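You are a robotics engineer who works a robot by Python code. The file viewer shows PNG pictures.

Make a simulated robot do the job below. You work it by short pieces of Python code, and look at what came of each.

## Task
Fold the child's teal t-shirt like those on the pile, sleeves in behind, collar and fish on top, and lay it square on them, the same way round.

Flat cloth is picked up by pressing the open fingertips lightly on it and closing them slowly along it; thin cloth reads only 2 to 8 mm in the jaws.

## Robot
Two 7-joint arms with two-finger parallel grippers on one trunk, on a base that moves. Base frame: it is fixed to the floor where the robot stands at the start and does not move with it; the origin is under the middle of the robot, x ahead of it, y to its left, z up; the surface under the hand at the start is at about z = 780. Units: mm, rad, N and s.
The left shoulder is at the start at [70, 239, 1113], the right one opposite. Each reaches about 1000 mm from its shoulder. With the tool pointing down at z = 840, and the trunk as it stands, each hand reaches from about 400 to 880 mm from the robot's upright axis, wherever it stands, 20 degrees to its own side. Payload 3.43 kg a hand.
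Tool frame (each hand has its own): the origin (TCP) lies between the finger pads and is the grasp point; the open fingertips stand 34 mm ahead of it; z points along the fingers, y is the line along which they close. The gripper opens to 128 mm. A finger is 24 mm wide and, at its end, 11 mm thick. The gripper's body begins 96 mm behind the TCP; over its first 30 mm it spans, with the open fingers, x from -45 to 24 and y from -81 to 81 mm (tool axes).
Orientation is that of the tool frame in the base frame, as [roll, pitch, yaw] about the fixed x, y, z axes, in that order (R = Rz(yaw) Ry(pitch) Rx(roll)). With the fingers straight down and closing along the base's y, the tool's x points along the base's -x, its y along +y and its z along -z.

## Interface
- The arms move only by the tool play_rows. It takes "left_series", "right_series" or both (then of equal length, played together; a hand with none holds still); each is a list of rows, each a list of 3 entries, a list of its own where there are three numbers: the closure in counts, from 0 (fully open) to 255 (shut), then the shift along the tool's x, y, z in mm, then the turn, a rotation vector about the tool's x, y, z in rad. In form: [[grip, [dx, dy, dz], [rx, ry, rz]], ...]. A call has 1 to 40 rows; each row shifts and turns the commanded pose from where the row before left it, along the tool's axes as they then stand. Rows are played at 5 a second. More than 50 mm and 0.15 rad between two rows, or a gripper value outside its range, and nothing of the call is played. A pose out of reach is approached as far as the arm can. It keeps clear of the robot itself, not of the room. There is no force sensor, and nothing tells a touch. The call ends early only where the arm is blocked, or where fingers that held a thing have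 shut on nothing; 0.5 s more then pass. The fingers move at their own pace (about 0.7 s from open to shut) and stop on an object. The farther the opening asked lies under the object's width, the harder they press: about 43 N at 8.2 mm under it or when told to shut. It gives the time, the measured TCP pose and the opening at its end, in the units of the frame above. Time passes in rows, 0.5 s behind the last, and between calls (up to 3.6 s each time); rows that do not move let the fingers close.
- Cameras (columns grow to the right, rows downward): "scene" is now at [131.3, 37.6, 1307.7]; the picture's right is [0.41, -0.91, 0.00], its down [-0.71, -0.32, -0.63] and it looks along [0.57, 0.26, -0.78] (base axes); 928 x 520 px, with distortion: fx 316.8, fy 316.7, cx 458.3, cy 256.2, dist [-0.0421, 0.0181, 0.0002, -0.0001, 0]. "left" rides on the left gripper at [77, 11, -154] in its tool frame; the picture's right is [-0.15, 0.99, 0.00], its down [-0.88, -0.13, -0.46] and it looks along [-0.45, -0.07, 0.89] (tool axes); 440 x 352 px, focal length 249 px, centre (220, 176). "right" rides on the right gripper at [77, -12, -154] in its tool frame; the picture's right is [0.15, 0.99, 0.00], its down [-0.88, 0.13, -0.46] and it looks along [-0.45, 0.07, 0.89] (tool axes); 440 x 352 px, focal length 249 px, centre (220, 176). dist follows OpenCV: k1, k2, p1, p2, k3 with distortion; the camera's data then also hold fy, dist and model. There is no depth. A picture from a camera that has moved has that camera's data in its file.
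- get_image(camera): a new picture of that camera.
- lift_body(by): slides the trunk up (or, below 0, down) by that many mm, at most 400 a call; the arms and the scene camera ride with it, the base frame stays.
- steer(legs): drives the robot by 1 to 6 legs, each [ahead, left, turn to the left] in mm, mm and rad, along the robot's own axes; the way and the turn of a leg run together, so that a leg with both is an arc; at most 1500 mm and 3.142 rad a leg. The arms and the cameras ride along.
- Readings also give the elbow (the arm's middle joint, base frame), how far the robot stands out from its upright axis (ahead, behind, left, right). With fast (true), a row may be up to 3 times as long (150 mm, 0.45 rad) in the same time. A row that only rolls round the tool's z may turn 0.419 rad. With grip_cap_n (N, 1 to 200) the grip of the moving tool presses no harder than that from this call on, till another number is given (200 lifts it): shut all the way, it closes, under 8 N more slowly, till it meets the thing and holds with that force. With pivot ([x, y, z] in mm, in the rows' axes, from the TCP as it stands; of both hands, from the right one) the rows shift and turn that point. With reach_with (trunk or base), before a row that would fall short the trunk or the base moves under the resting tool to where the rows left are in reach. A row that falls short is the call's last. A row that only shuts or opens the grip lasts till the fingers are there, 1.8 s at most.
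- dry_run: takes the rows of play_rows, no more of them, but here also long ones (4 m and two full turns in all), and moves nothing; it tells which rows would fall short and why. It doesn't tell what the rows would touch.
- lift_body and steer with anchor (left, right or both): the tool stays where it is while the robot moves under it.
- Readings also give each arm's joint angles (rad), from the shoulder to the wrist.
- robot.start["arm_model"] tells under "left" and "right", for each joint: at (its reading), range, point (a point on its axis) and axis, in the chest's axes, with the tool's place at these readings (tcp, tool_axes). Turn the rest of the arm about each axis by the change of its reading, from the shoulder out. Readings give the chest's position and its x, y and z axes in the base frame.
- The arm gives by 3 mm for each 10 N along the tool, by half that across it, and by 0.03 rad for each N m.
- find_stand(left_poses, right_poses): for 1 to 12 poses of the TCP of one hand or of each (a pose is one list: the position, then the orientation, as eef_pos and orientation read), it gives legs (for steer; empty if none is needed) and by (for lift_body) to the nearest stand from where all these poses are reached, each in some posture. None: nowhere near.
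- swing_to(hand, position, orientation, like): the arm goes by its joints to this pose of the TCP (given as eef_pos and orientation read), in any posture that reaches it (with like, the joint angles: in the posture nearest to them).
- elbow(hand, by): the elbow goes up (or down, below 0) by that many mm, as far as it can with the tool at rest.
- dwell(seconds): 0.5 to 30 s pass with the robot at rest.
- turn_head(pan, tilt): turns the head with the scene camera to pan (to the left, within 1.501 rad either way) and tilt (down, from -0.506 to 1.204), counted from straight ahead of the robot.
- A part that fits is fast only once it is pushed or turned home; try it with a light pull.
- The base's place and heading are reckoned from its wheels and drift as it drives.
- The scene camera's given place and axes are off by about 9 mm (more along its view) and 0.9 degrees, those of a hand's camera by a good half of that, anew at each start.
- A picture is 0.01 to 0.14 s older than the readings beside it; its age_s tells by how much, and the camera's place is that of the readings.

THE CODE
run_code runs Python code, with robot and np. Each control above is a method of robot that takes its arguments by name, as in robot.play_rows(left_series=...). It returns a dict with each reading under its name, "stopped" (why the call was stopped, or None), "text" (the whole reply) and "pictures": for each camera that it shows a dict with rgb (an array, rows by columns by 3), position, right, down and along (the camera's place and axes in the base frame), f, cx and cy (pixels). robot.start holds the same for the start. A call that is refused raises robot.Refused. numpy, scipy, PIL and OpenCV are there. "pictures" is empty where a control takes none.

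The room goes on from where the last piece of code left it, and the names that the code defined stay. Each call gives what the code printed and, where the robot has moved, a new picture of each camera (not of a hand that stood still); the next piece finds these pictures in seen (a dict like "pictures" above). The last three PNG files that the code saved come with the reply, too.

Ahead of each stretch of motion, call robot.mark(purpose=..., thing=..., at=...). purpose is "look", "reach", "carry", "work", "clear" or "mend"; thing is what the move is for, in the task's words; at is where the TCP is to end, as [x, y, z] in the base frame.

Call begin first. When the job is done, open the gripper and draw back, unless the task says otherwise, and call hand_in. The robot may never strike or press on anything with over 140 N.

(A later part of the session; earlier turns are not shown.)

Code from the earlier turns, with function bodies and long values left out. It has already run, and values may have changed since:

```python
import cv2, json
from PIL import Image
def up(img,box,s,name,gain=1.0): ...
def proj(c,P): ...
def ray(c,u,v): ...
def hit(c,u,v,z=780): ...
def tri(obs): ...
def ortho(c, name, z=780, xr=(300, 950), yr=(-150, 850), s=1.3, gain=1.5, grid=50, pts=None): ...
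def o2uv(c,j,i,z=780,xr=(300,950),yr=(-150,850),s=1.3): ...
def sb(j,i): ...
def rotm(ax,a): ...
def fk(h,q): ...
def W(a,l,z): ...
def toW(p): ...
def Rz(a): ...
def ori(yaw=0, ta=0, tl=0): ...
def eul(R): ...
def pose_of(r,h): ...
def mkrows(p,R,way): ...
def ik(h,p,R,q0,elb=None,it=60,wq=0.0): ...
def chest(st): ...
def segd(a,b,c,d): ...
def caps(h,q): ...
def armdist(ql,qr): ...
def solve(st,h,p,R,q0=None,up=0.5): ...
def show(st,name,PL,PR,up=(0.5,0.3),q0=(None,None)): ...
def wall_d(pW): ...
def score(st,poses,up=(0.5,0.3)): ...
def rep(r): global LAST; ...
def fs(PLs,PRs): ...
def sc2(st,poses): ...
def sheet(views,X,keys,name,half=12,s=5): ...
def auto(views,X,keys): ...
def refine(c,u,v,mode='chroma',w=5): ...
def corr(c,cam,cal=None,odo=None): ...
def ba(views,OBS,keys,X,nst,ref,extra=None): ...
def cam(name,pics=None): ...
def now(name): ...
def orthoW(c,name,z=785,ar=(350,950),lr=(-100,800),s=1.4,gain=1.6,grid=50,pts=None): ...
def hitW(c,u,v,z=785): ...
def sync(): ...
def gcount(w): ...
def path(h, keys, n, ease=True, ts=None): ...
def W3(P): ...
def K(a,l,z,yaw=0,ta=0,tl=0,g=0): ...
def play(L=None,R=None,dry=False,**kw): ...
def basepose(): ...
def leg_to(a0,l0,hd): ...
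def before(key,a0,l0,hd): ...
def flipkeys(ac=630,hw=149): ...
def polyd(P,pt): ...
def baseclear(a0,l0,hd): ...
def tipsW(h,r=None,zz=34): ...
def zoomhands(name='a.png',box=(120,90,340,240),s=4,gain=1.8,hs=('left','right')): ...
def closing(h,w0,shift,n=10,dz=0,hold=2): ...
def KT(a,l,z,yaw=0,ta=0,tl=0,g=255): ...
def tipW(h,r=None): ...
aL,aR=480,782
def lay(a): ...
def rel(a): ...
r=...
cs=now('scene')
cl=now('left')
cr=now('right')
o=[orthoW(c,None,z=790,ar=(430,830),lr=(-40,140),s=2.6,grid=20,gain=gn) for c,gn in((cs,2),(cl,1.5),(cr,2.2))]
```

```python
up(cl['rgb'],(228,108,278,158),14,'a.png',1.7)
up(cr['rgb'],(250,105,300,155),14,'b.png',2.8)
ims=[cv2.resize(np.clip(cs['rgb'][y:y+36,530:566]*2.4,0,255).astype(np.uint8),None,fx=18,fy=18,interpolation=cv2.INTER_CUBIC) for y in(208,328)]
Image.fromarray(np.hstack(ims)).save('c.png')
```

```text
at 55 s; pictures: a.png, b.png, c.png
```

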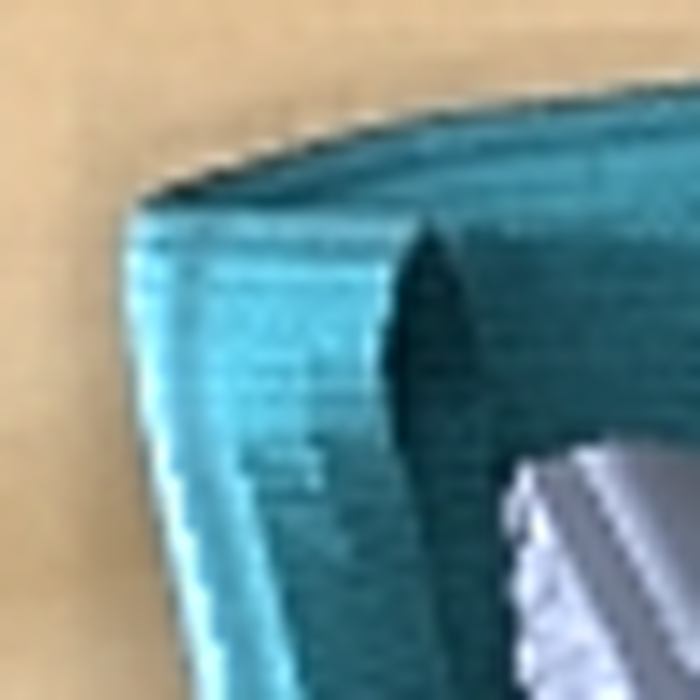

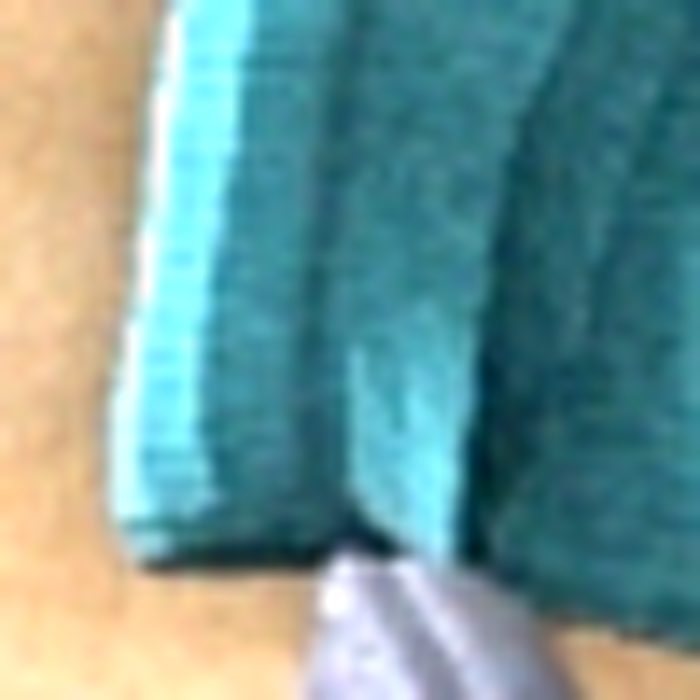

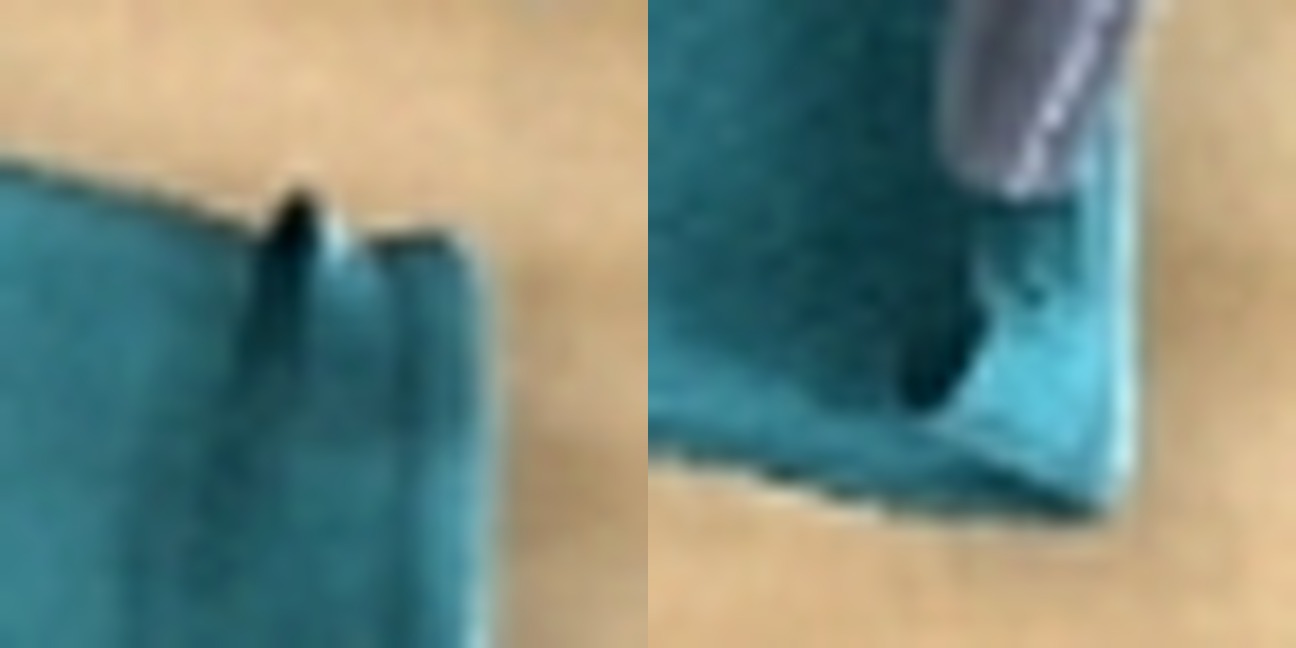

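```python
def Z(x0,y0,s,j,i): return (x0+(j+.5)/s-.5,y0+(i+.5)/s-.5)
def triW(*obs):
    p,e=tri(obs);return toW(p).round(1),e
print('near tip',triW((cl,*Z(228,108,14,428,218)),(cs,*Z(530,328,18,912-648,418))))
print('near fold',triW((cl,*Z(228,108,14,135,210)),(cs,*Z(530,328,18,1115-648,505))))
print('near upper lip',triW((cl,*Z(228,108,14,380,360)),(cs,*Z(530,328,18,990-648,320))))
print('far tip',triW((cr,*Z(250,105,14,455,585)),(cs,*Z(530,208,18,303,188))))
print('far fold',triW((cr,*Z(250,105,14,130,560)),(cs,*Z(530,208,18,455,232))))
for z in(790,795,800,810): print(z,hitW(cl,*Z(228,108,14,428,218),z).round(),hitW(cs,*Z(530,208,18,303,188),z).round())
```

```text
near tip (array([472.4,  35.5, 793.1]), [array([-0., -0.]), array([-0., -0.])])
near fold (array([470.4,  14.9, 788.4]), [array([-0.1, -0.1]), array([-0., -0.])])
near upper lip (array([478.8,  31.1, 804.1]), [array([0.1, 0.1]), array([0. , 0.1])])
far tip (array([788.7,  55.7, 798.2]), [array([0., 0.]), array([0., 0.])])
far fold (array([793.9,  34. , 789.8]), [array([0.6, 0.4]), array([0.3, 0.2])])
790 [473.  36. 790.] [797.  54. 790.]
795 [472.  35. 795.] [792.  55. 795.]
800 [470.  35. 800.] [787.  56. 800.]
810 [468.  35. 810.] [776.  58. 810.]
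at 55 s; pictures: none, as the robot has not moved
```

```python
robot.mark(purpose='mend',thing='turned-over hem of the teal t-shirt',at=KT(481,24,788)[0].tolist())
g=gcount(40)
L=path('left',[KT(480,29,815,g=g),KT(480,30,787.5,g=g)],7);R_=path('right',[KT(778,50,815,g=g),KT(778,52,788.5,g=g)],7)
r=play(L,R_)
zoomhands(box=(160,100,290,190),s=7)
```

```text
stopped None t 57.2
left W [481.   31.4 820.7] w 41.6 q [ 1.87 -0.25 -1.95  1.96  1.69 -1.04  1.89] elb [ 537.  321. 1223.] wall 527
right W [779.   53.1 821.3] w 39.6 q [ 1.58  0.66 -1.72  1.67 -1.59  1.42 -1.89] elb [ 636. -251. 1111.] wall 1110
base [98.1, 127.5, 0.347] chest [101.4, 126.0, 1113.8] [690.0, 300.0, 310.0, 560.0]
left meas-cmd [ 1.   1.4 -0.8] rot [-0.004 -0.     0.   ]
right meas-cmd [ 1.   1.1 -1.2] rot [-0.003 -0.002  0.   ]
at 57 s; pictures: scene, right, left, a.png
```

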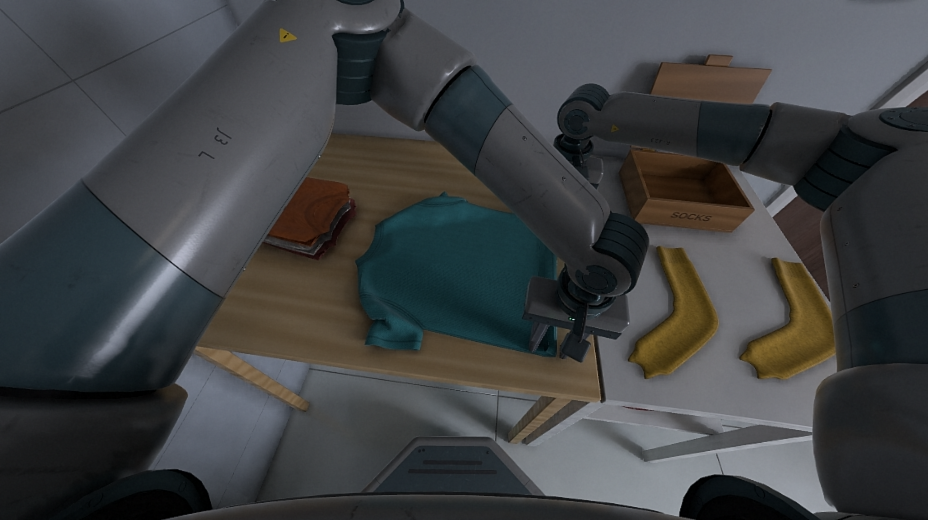

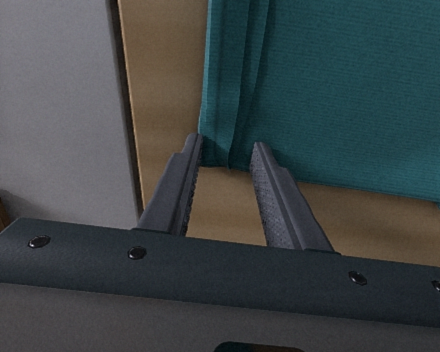

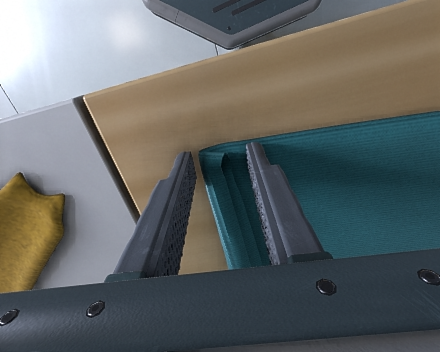

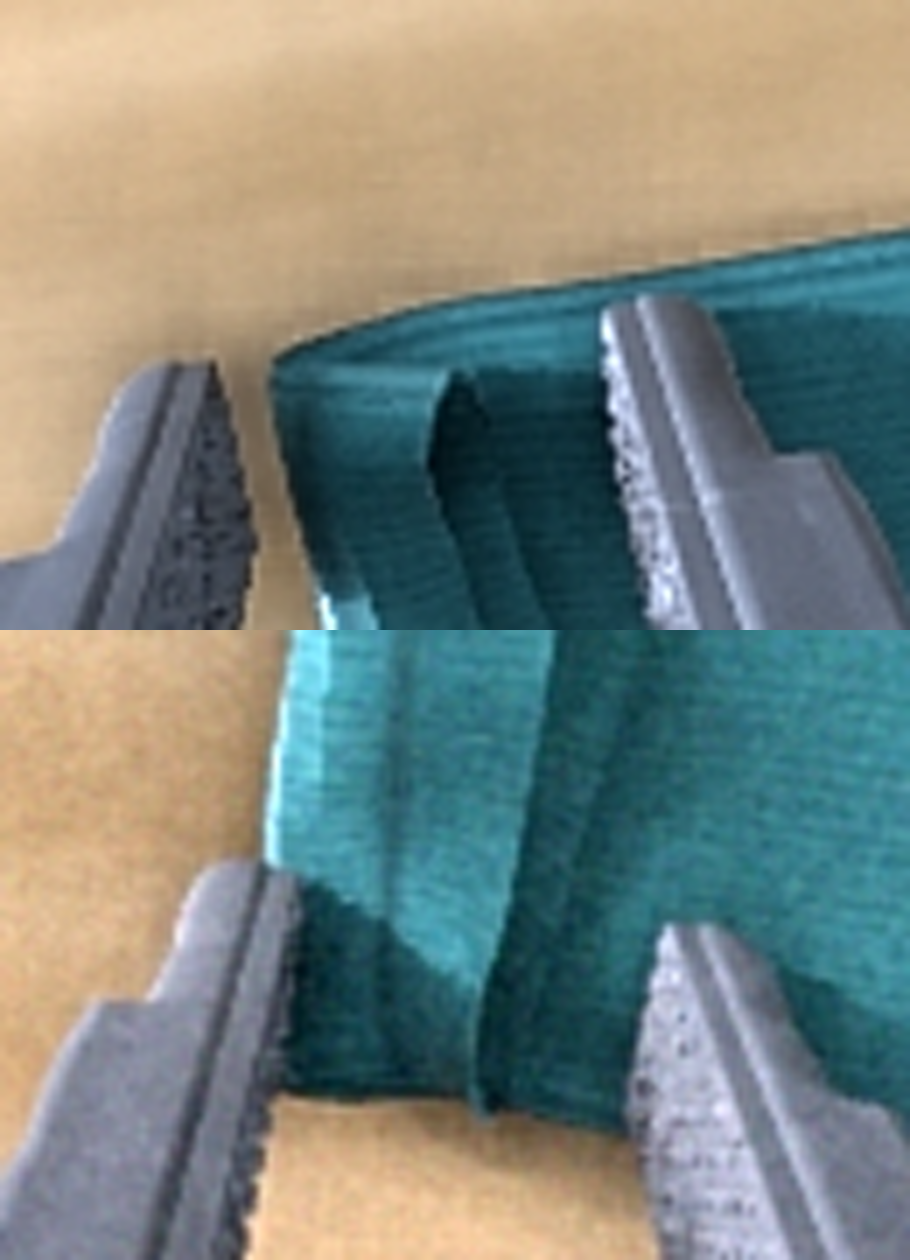

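```python
def sweep(a,l,z): return [KT(a,l-3,z,g=gcount(34)),KT(a,l-6,z,g=gcount(29)),KT(a,l-9,z+.5,g=gcount(24)),KT(a,l-12,z+2,g=gcount(19)),KT(a,l-15,z+4,g=gcount(14)),KT(a,l-17,z+5),KT(a,l-17,z+5),KT(a,l-17,z+5)]
r=play(sweep(480,30,787.5),sweep(778,52,788.5))
zoomhands(box=(160,60,290,190),s=5)
```

```text
stopped None t 58.9
left W [481.   14.5 825.5] w 2.6 q [ 1.87 -0.28 -1.93  1.92  1.72 -1.07  1.87] elb [ 535.  308. 1223.] wall 541
right W [779.4  36.2 826. ] w 3.0 q [ 1.58  0.7  -1.72  1.68 -1.58  1.43 -1.92] elb [ 631. -265. 1113.] wall 1124
base [98.1, 127.5, 0.347] chest [101.4, 125.7, 1113.9] [690.0, 300.0, 310.0, 570.0]
left meas-cmd [ 1.   1.5 -1. ] rot [ 0.001  0.005 -0.002]
right meas-cmd [ 1.4  1.2 -1.5] rot [0.    0.003 0.   ]
at 59 s; pictures: scene, right, left, a.png
```

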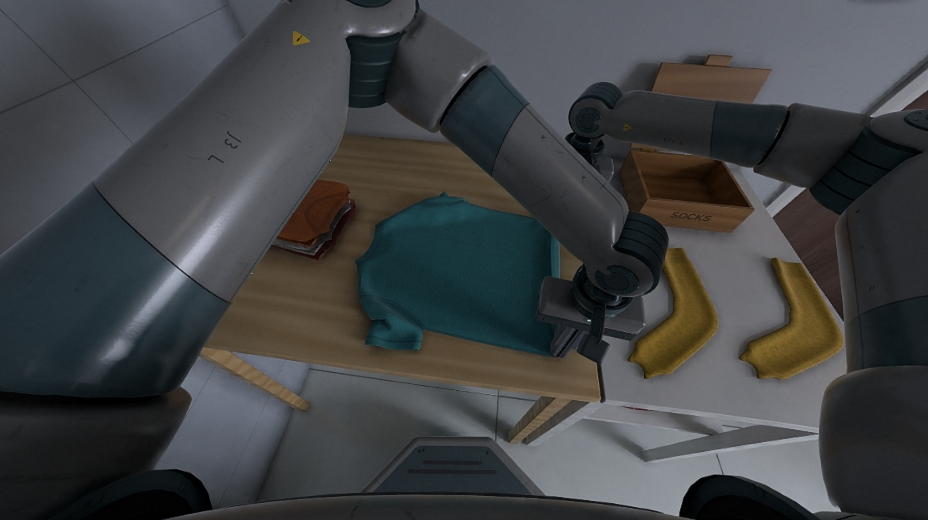

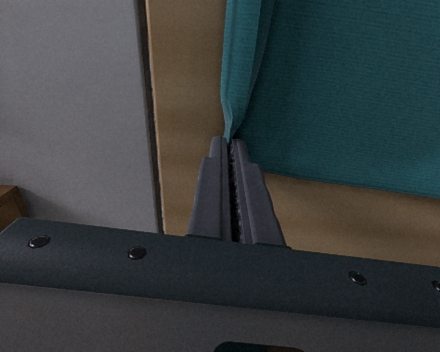

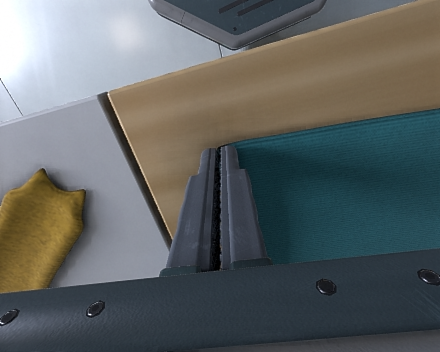

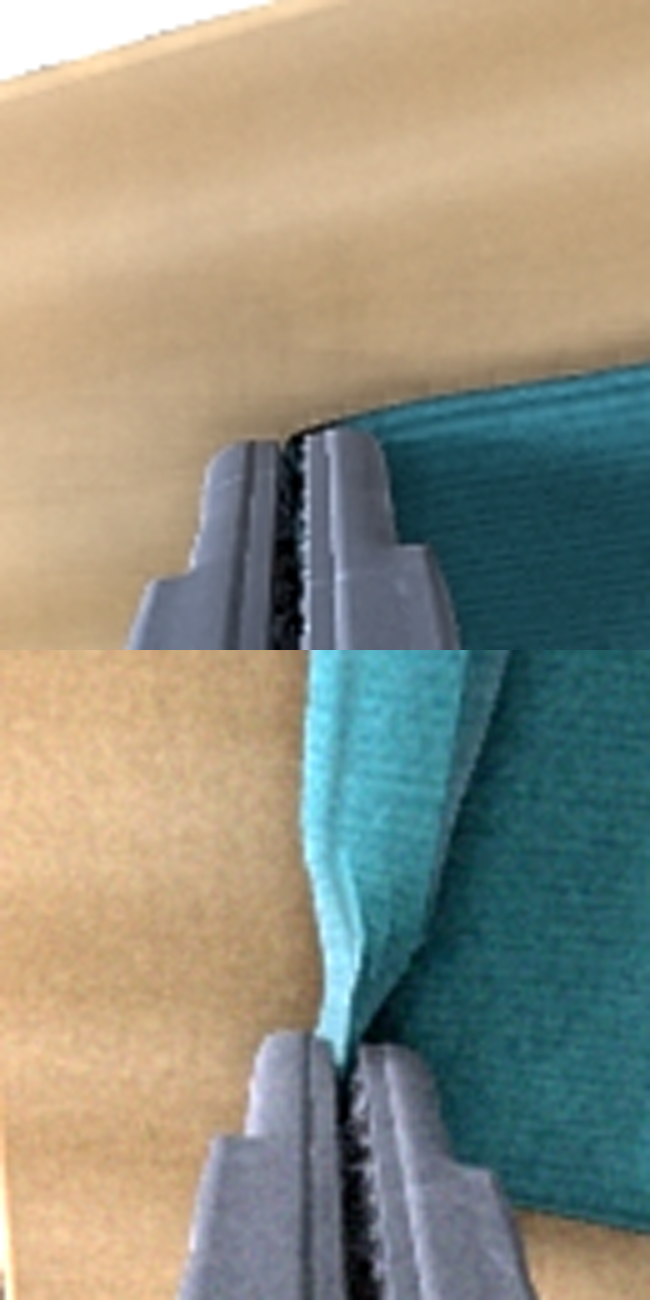

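```python
L=path('left',[KT(479,8,812,0,0,4),KT(477,-3,808,0,0,9),KT(477,-6,791,0,0,10)],9);R_=path('right',[KT(781,20,816,0,0,10),KT(782,0,810,0,0,25),KT(782,-4,791,0,0,30)],9)
r=play(L,R_,dry=True)
if 'every row' in r['text']:
    r=play(L,R_)
    zoomhands(box=(160,0,440,190),s=3.5)
```

```text
left_series max step 7.5 0.035
right_series max step 10.9 0.076
every row is in reach
stopped None t 61.3
left W [478.4 -11.  824. ] w 2.6 q [ 1.76 -0.4  -1.85  1.75  1.74 -1.36  1.85] elb [ 536.  261. 1178.] wall 587
right W [783.1 -19.7 819.3] w 3.0 q [ 1.4   1.02 -1.56  1.72 -1.33  1.04 -2.33] elb [ 554. -385. 1071.] wall 1236
base [98.1, 127.5, 0.347] chest [101.2, 124.8, 1112.9] [660.0, 300.0, 320.0, 660.0]
left meas-cmd [ 1.4  0.9 -0.5] rot [-0.002  0.003 -0.002]
right meas-cmd [ 1.1  1.3 -1.1] rot [ 0.    -0.002  0.003]
at 61 s; pictures: scene, right, left, a.png
```

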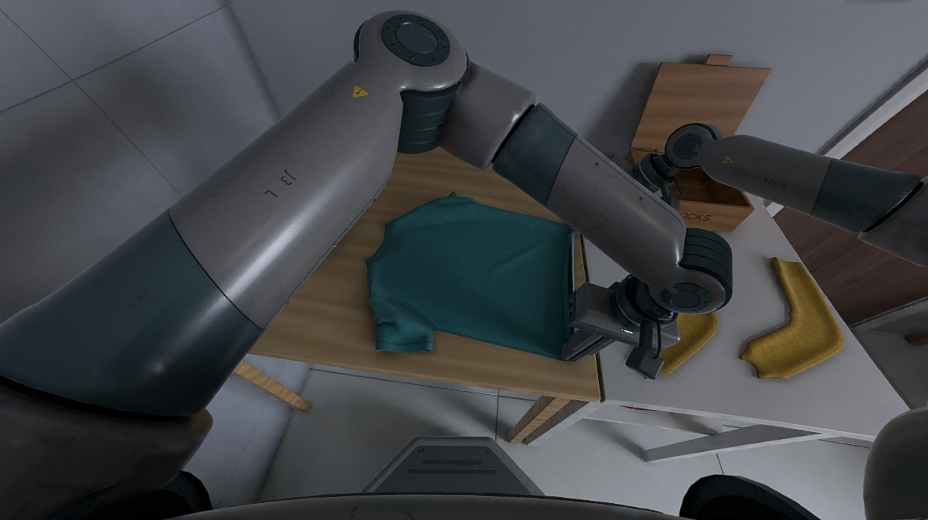

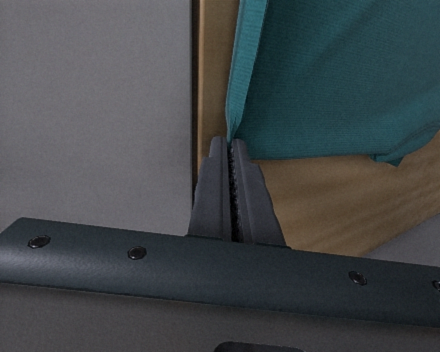

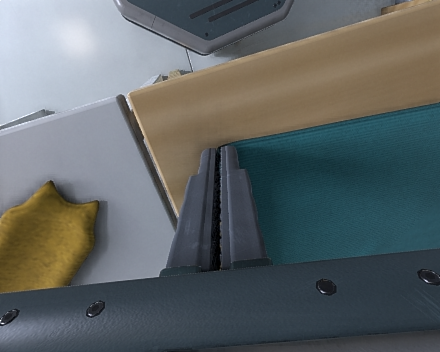

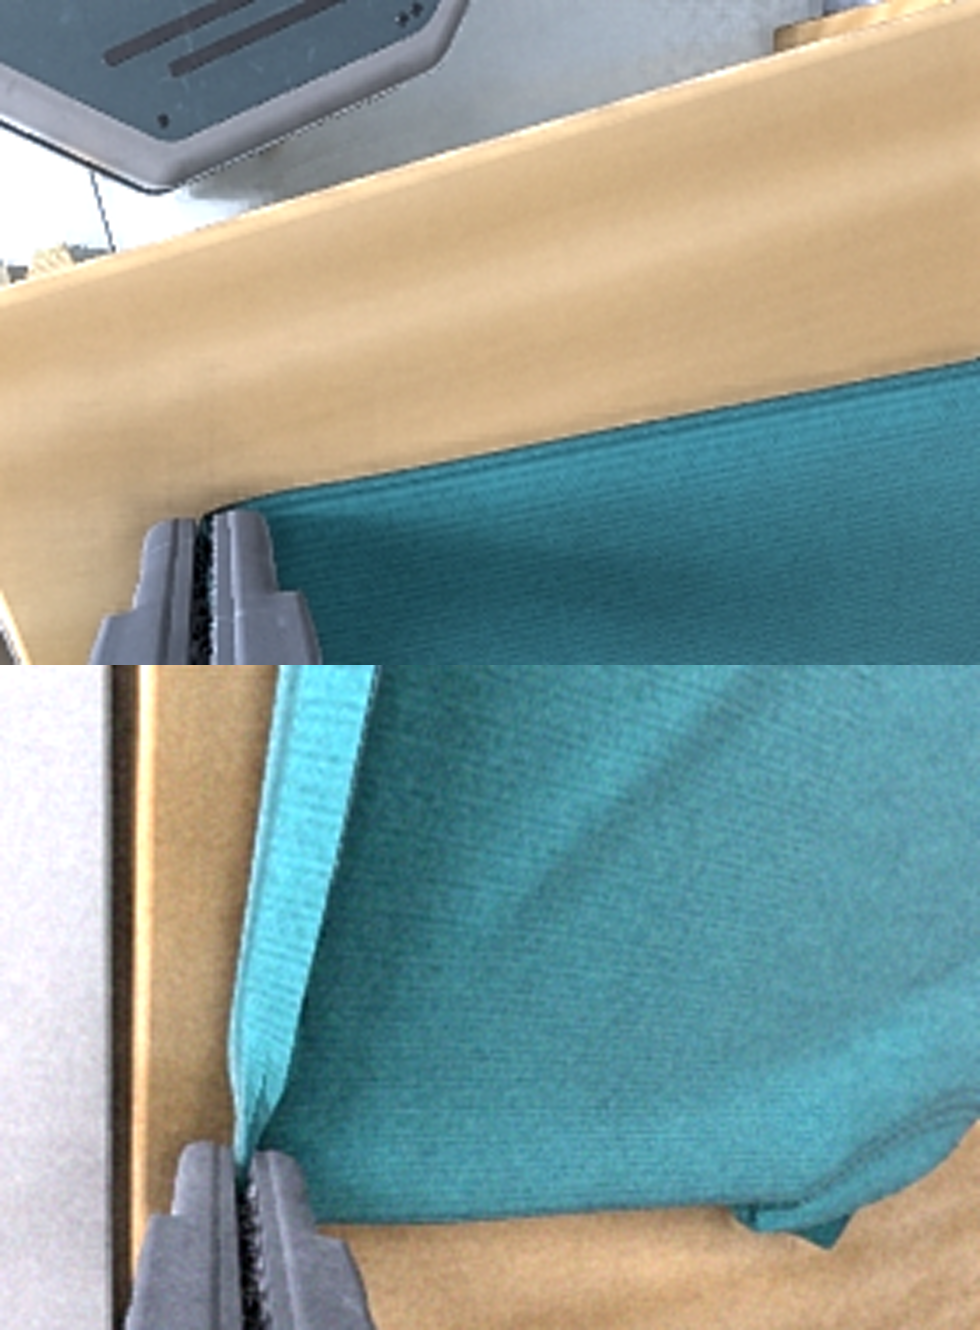

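```python
cs=now('scene');cl=now('left');cr=now('right')
up(cs['rgb'],(530,215,610,365),6,'a.png',2.6)
orthoW(cs,'b.png',ar=(330,950),lr=(-100,560),s=1.6)
print(toW(cs['position']),toW(cr['position']))
for z in(785,795,805):
    print(z,'fold',hitW(cr,160+278/3.5,5/3.5,z).round(),'edge',hitW(cr,160+378/3.5,5/3.5,z).round(), [hitW(cs,u,262,z).round() for u in(566,570,572,574,576)])
```

```text
[ 241.68045463  135.93572899 1320.07634076] [ 709.71223104 -110.31639255  945.22282723]
785 fold [682.  -9. 785.] edge [678.  13. 785.] [array([682.,   3., 785.]), array([684.,  -5., 785.]), array([685.,  -9., 785.]), array([686., -13., 785.]), array([687., -17., 785.])]
795 fold [684. -16. 795.] edge [680.   5. 795.] [array([673.,   6., 795.]), array([675.,  -2., 795.]), array([676.,  -6., 795.]), array([677., -10., 795.]), array([678., -15., 795.])]
805 fold [686. -22. 805.] edge [682.  -3. 805.] [array([665.,   8., 805.]), array([667.,   0., 805.]), array([668.,  -4., 805.]), array([669.,  -8., 805.]), array([670., -12., 805.])]
at 61 s; pictures: a.png, b.png
```

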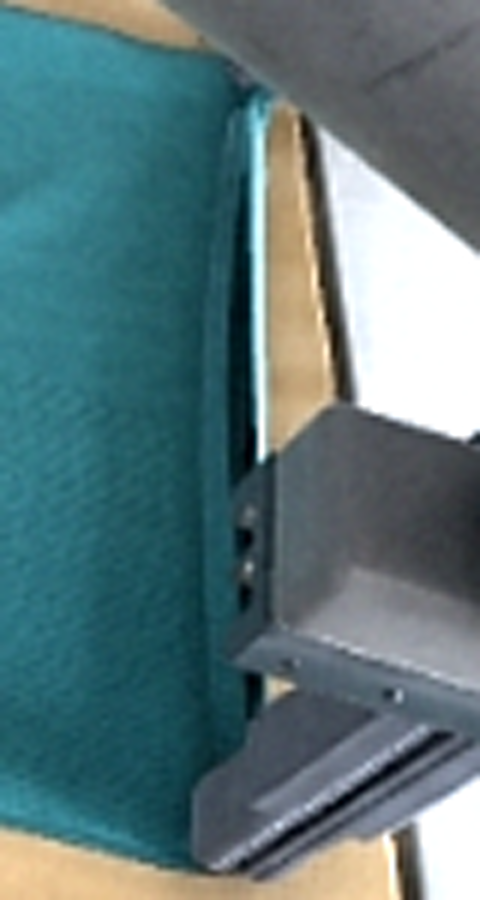

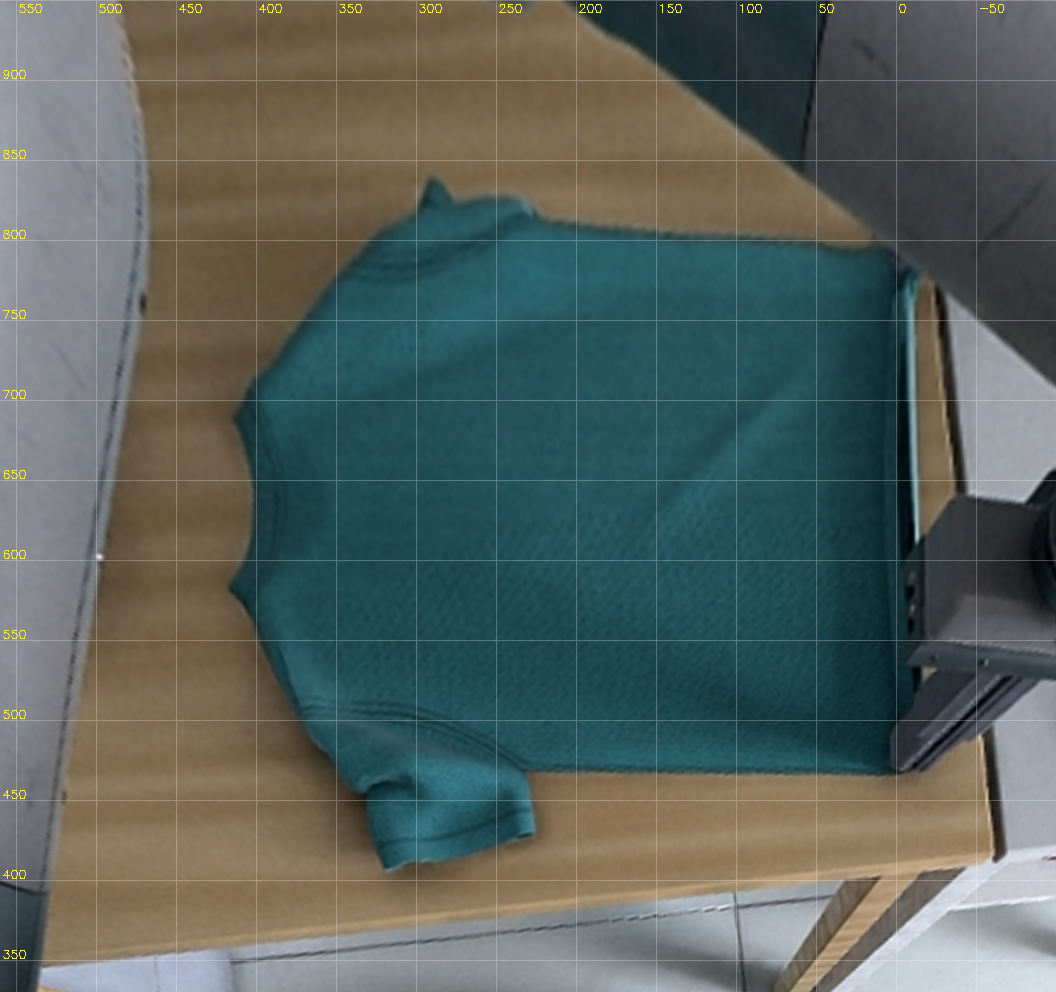

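```python
L=path('left',[KT(476,10,835,0,0,12),KT(474,55,885,0,0,24),KT(472,115,905,0,0,40)],12);R_=path('right',[KT(783,10,835,0,0,32),KT(784,55,885,0,0,38),KT(785,115,905,0,0,45)],12)
r=play(L,R_,dry=True)
if 'every row' in r['text']:
    r=play(L,R_)
    zoomhands(box=(100,0,380,190),s=3.5)
```

```text
left_series max step 20.7 0.074
right_series max step 19.5 0.033
every row is in reach
stopped None t 64.2
left W [473.5  93.3 930.1] w 2.6 q [ 1.9  -0.4  -1.78  1.75  2.   -1.87  1.83] elb [ 523.  256. 1230.] wall 592
right W [786.2  92.1 927.9] w 2.6 q [ 1.46  0.91 -1.44  1.74 -1.19  0.96 -2.22] elb [ 585. -348. 1085.] wall 1202
base [98.1, 127.5, 0.347] chest [101.3, 125.1, 1113.4] [680.0, 300.0, 320.0, 640.0]
left meas-cmd [ 1.5  0.2 -0.9] rot [ 0.001  0.    -0.002]
right meas-cmd [ 1.2  1.1 -1.1] rot [-0.004  0.002 -0.002]
at 64 s; pictures: scene, right, left, a.png
```

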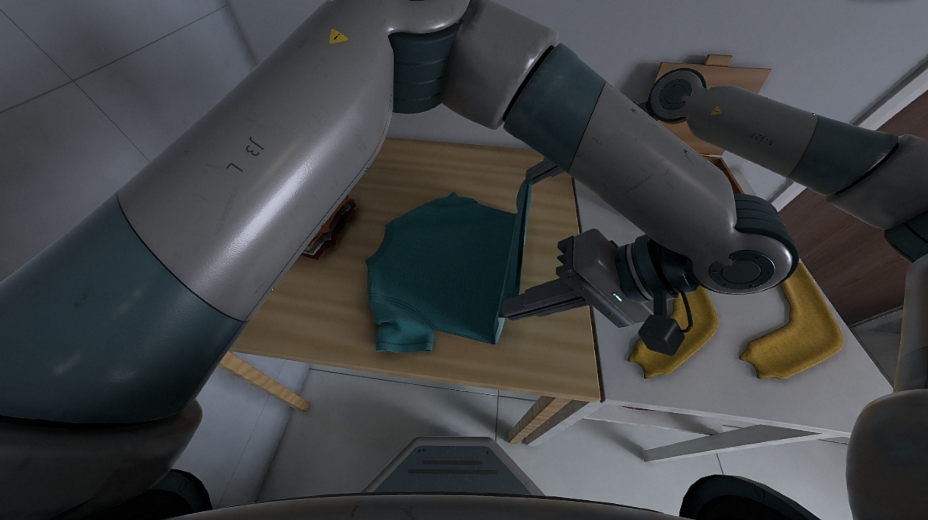

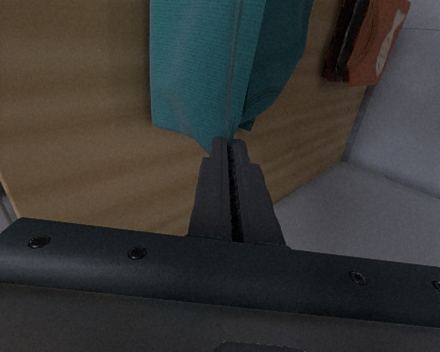

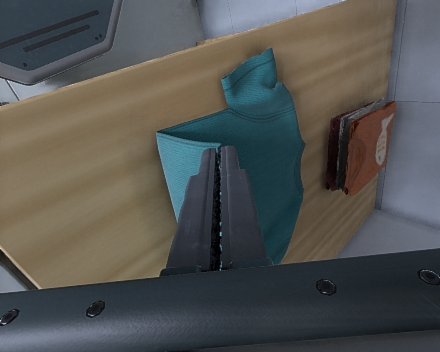

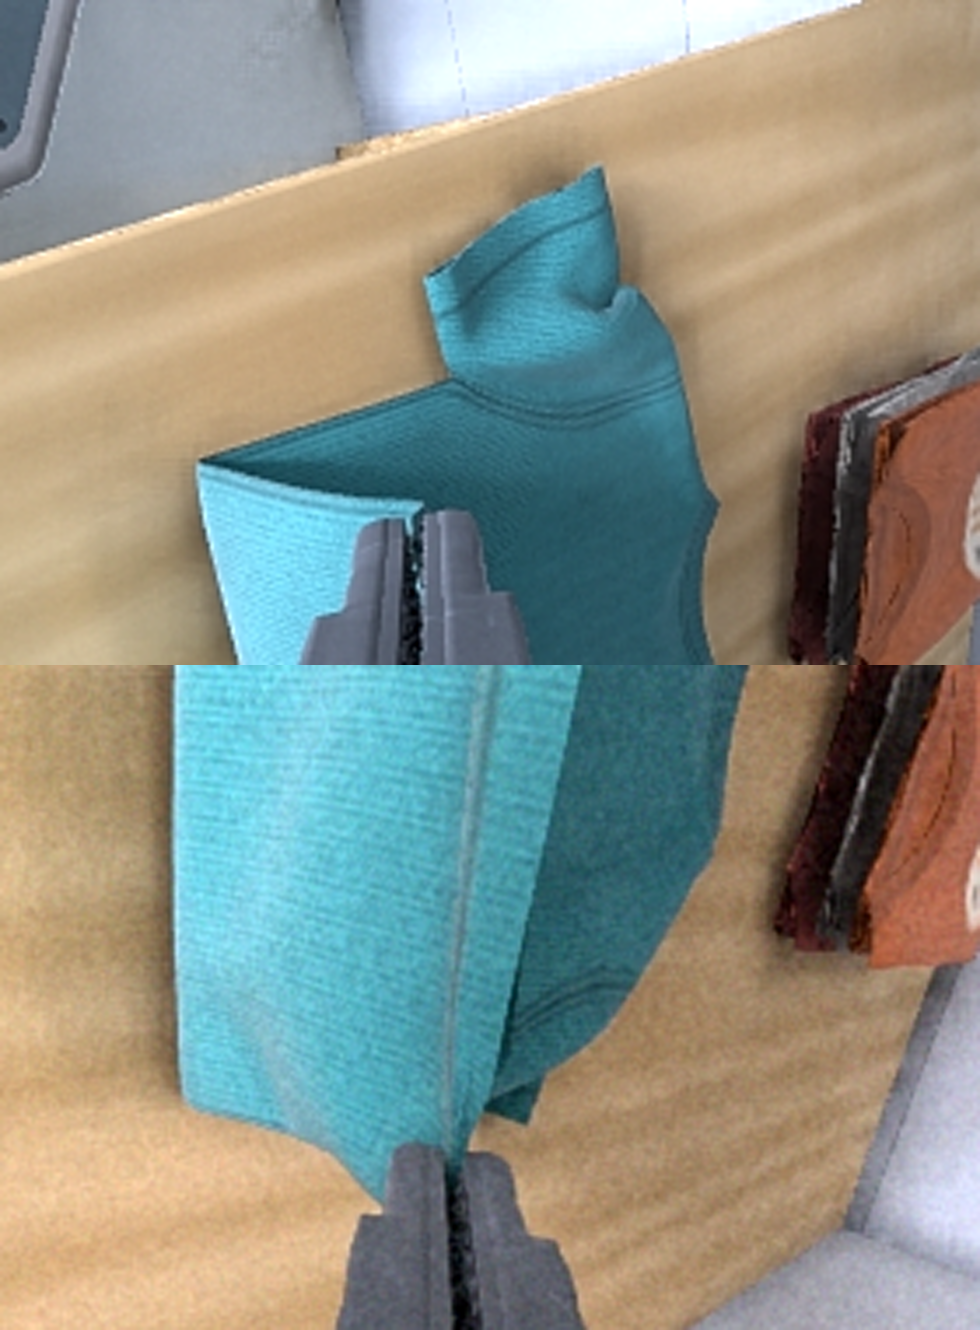

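```python
L=path('left',[KT(480,60,885,0,0,25),KT(483,15,835,0,0,14),KT(483,2,795,0,0,10)],12);R_=path('right',[KT(778,60,885,0,0,40),KT(775,15,835,0,0,32),KT(775,2,795,0,0,25)],12)
r=play(L,R_)
zoomhands(box=(100,0,380,190),s=3.5)
up(now('scene')['rgb'],(490,205,610,365),6,'b.png',2.6)
```

```text
stopped None t 67.3
left W [484.2  -2.9 827.6] w 2.6 q [ 1.71 -0.36 -1.8   1.76  1.7  -1.44  1.85] elb [ 541.  276. 1159.] wall 574
right W [776.  -11.8 824.4] w 3.0 q [ 1.44  0.99 -1.59  1.76 -1.4   1.1  -2.22] elb [ 565. -374. 1080.] wall 1226
base [98.1, 127.5, 0.347] chest [101.4, 125.0, 1112.8] [660.0, 300.0, 310.0, 660.0]
left meas-cmd [ 1.2  1.  -0.9] rot [ 0.     0.    -0.002]
right meas-cmd [ 1.   0.5 -1.4] rot [ 0.003  0.003 -0.001]
at 68 s; pictures: scene, right, left, a.png, b.png
```

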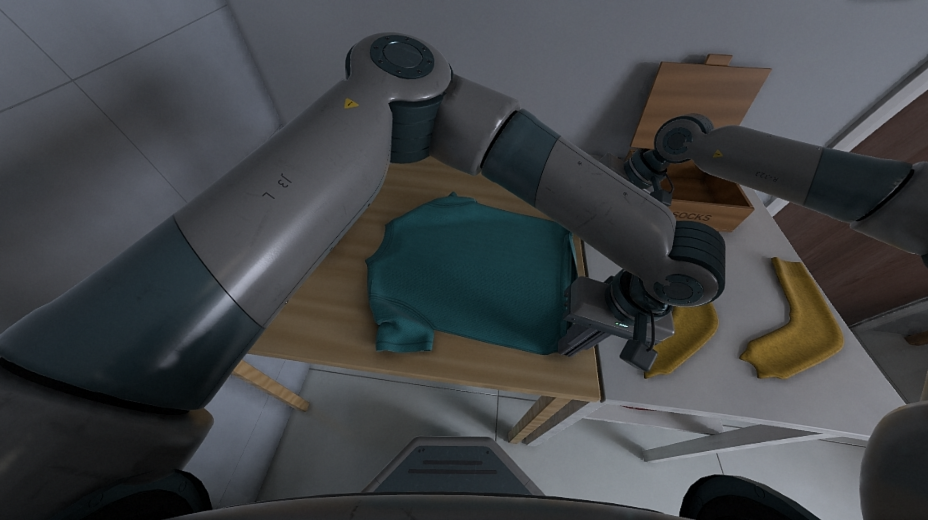

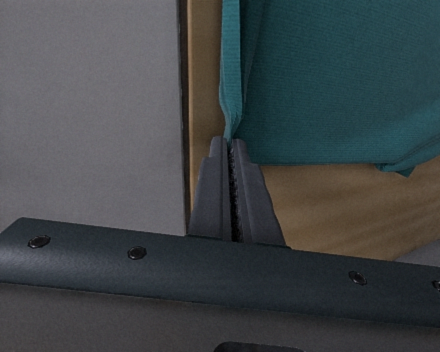

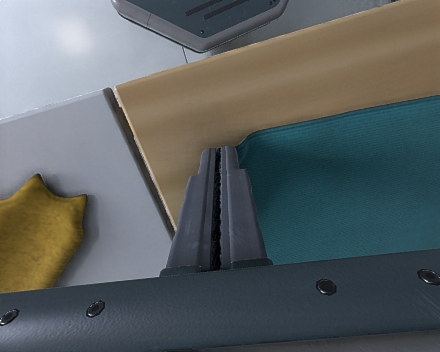

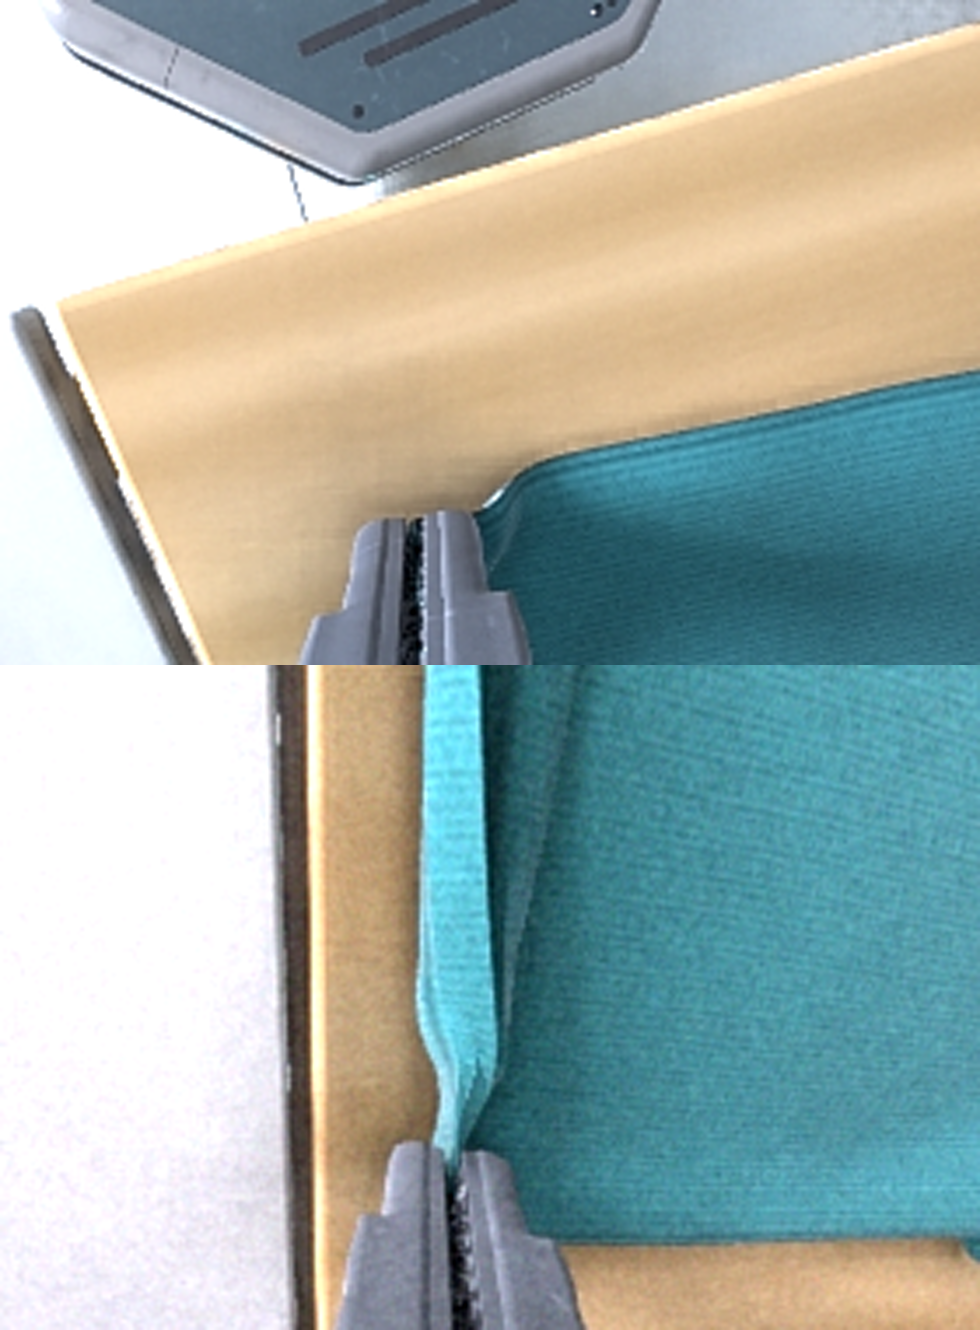

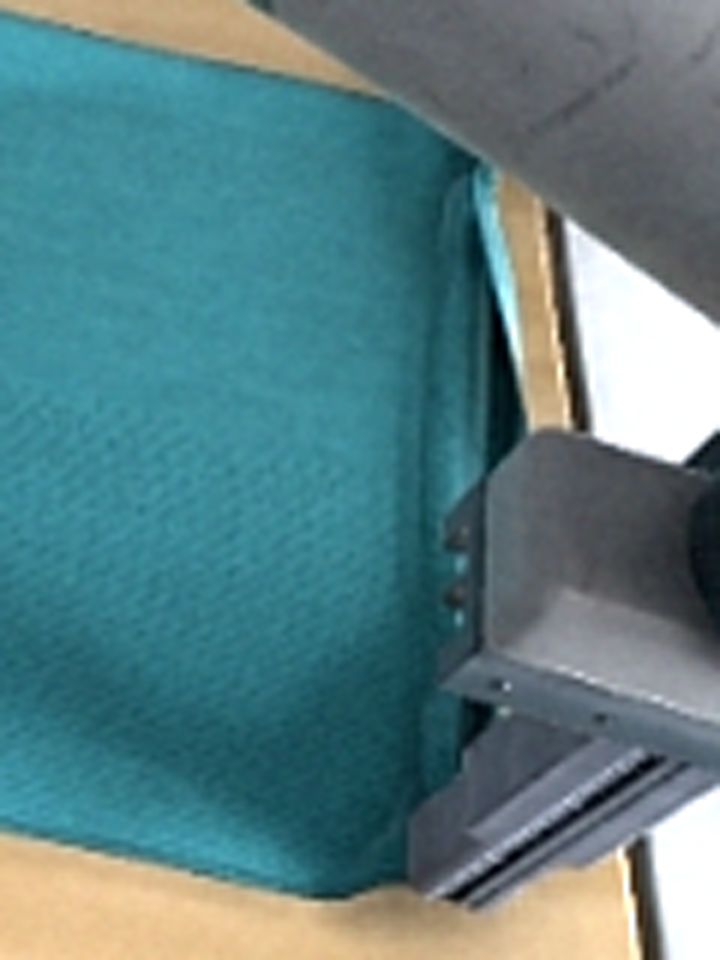

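```python
robot.mark(purpose='clear',thing='hem of the teal t-shirt',at=KT(480,-45,850)[0].tolist())
def rel2(a0,a1,t0,t1):
    # inner (+l) pad goes over the band in a small arc
    out=[]
    for f,(lp,z,w) in zip(np.linspace(0.1,1,9),[(0,795,4),(-2,795,14),(-6,795,22),(-13,793,30),(-20,789,34),(-28,787,38),(-38,787,42),(-44,800,42),(-42,835,42)]):
        out.append(KT(a0+(a1-a0)*min(1,f*4),lp-w/2,z,0,0,t0+(t1-t0)*min(1,f*1.6),gcount(w) if w>10 else 255))
    return out
L=rel2(483,478,10,-8);R_=rel2(775,781,25,0)
r=play(L,R_,dry=True)
if 'every row' in r['text']:
    r=play(L,R_)
    zoomhands(box=(160,0,440,190),s=3.5)
    up(now('scene')['rgb'],(490,205,610,365),6,'b.png',2.6)
```

```text
left_series max step 35.1 0.057
right_series max step 35.1 0.079
every row is in reach
stopped None t 70.2
left W [479.4 -58.  867.3] w 42.2 q [ 1.69 -0.3  -1.68  1.83  1.6  -1.27  1.9 ] elb [ 546.  302. 1157.] wall 548
right W [782.2 -62.2 867.6] w 41.9 q [ 1.65  0.9  -1.7   1.75 -1.54  1.49 -2.06] elb [ 590. -342. 1132.] wall 1197
base [98.1, 127.5, 0.347] chest [101.6, 125.1, 1113.3] [670.0, 300.0, 310.0, 630.0]
left meas-cmd [ 1.4  0.2 -1.4] rot [0.002 0.002 0.   ]
right meas-cmd [ 1.2  0.8 -1.4] rot [ 0.004  0.    -0.004]
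at 70 s; pictures: scene, right, left, a.png, b.png
```

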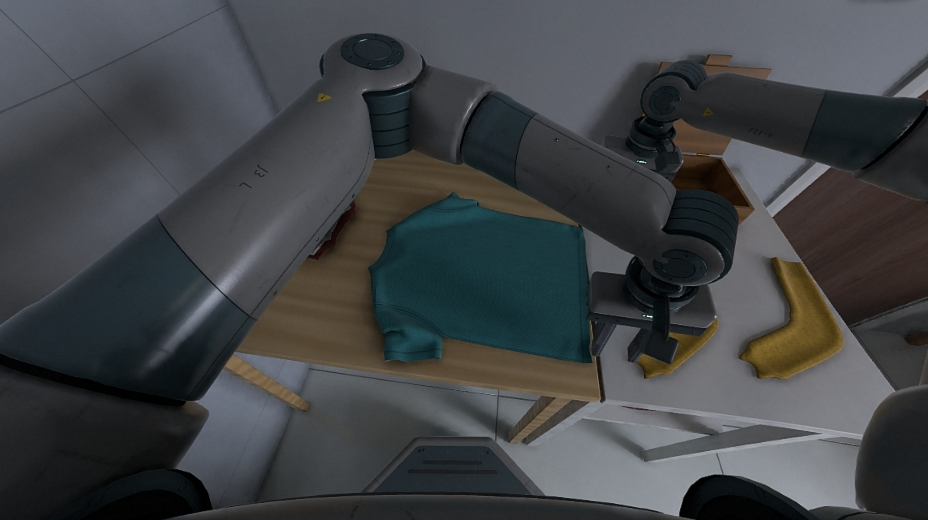

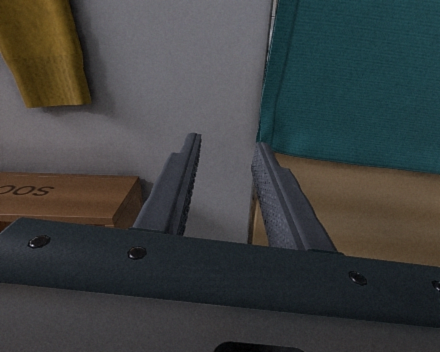

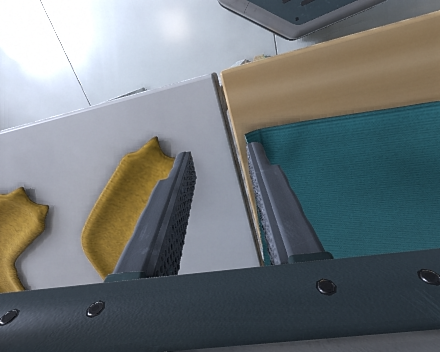

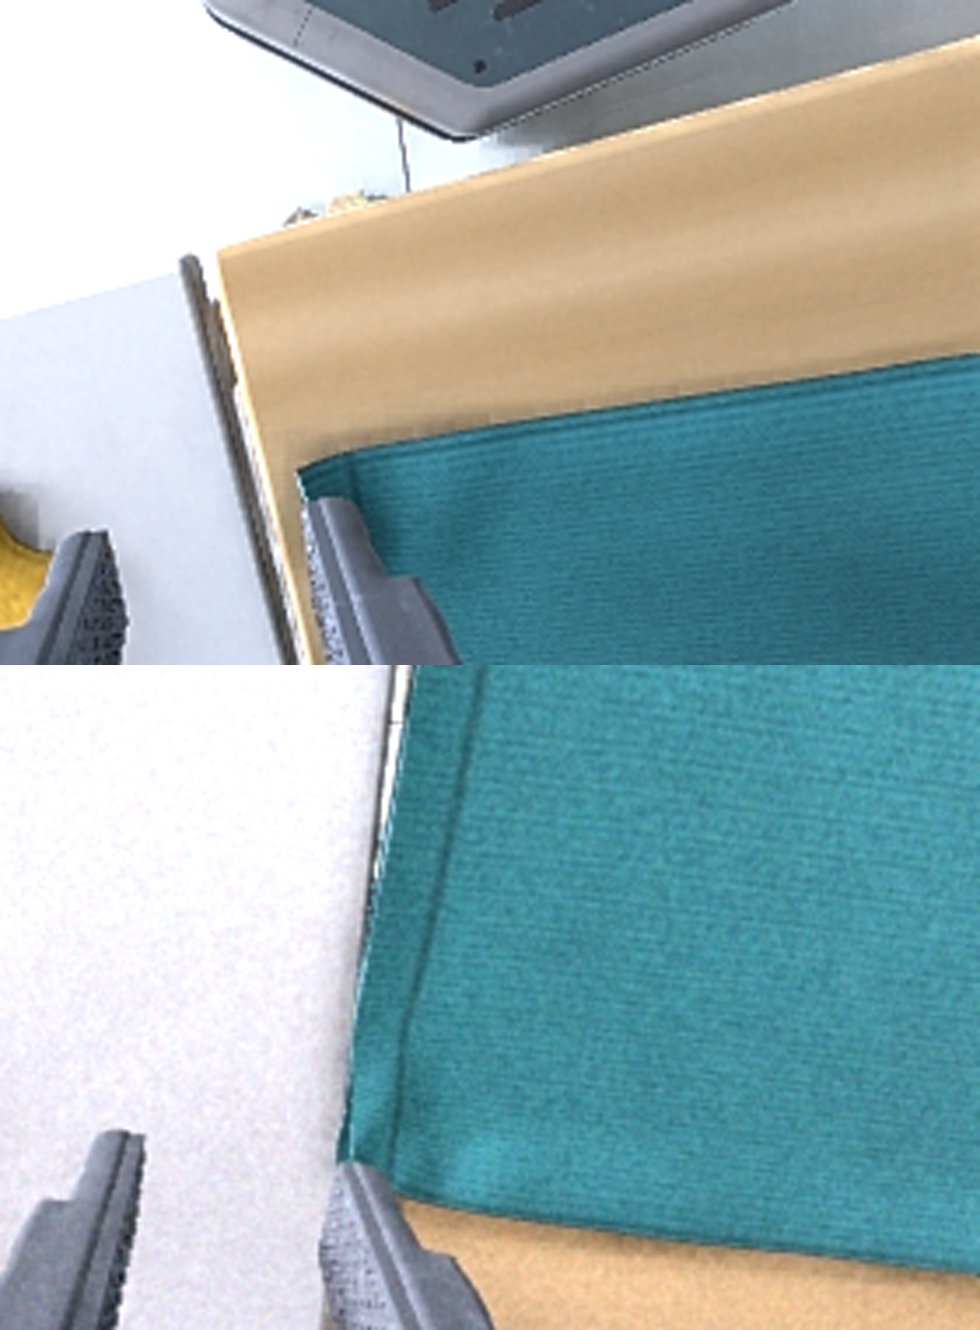

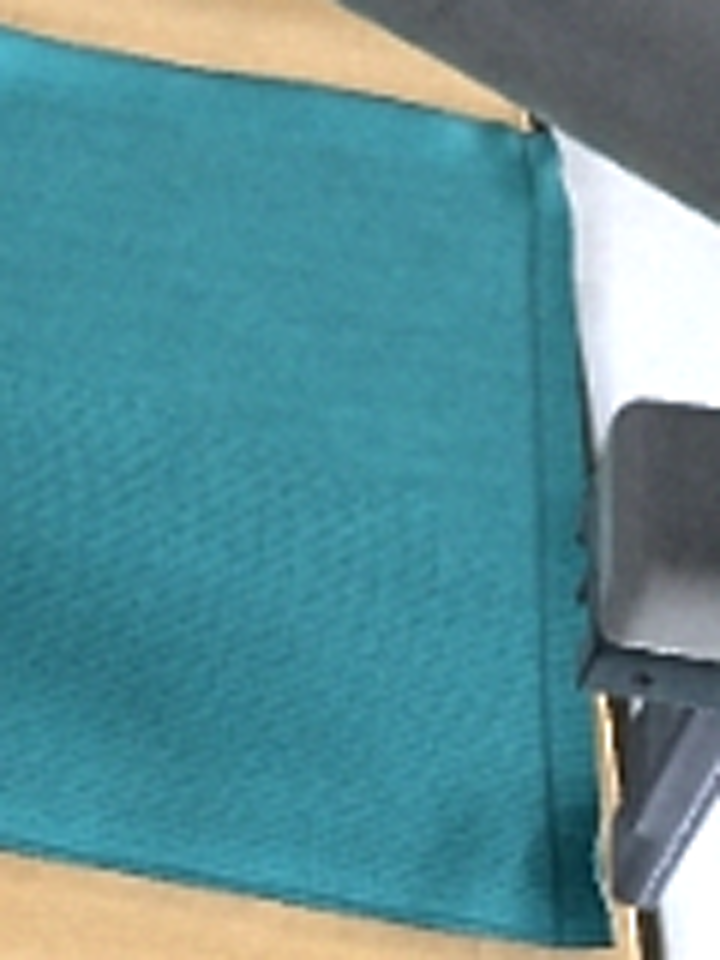

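```python
g=gcount(48)
robot.mark(purpose='reach',thing='far sleeve and far hem corner of the teal t-shirt',at=KT(835,285,782)[0].tolist())
L=path('left',[KT(600,130,890,-35,0,-3,g),KT(825,290,880,-90,0,0,g)],18);R_=path('right',[KT(785,-5,845,-90,0,0,g)],18)
r=play(L,R_,dry=True)
if 'every row' in r['text']:
    r=play(L,R_)
    zoomhands(box=(60,20,380,240),s=3)
    orthoW(now('scene'),'b.png',ar=(330,950),lr=(-100,560),s=1.6)
```

```text
left_series max step 35.3 0.129
right_series max step 4.3 0.114
every row is in reach
stopped None t 74.4
left W [826.9 290.9 913. ] w 48.2 q [ 1.65  0.11 -1.61  1.01  1.65 -1.58 -0.9 ] elb [ 537.  474. 1146.] wall 374
right W [786.5  -3.8 877.7] w 47.9 q [ 1.67  0.78 -1.71  1.71 -1.52  1.49 -0.42] elb [ 615. -298. 1143.] wall 1155
base [98.1, 127.5, 0.347] chest [102.0, 126.8, 1113.6] [810.0, 300.0, 330.0, 600.0]
left meas-cmd [ 1.9  0.9 -1. ] rot [-0.002 -0.001 -0.002]
right meas-cmd [ 1.5  1.2 -1.3] rot [-0.002 -0.001 -0.   ]
at 74 s; pictures: scene, right, left, a.png, b.png
```

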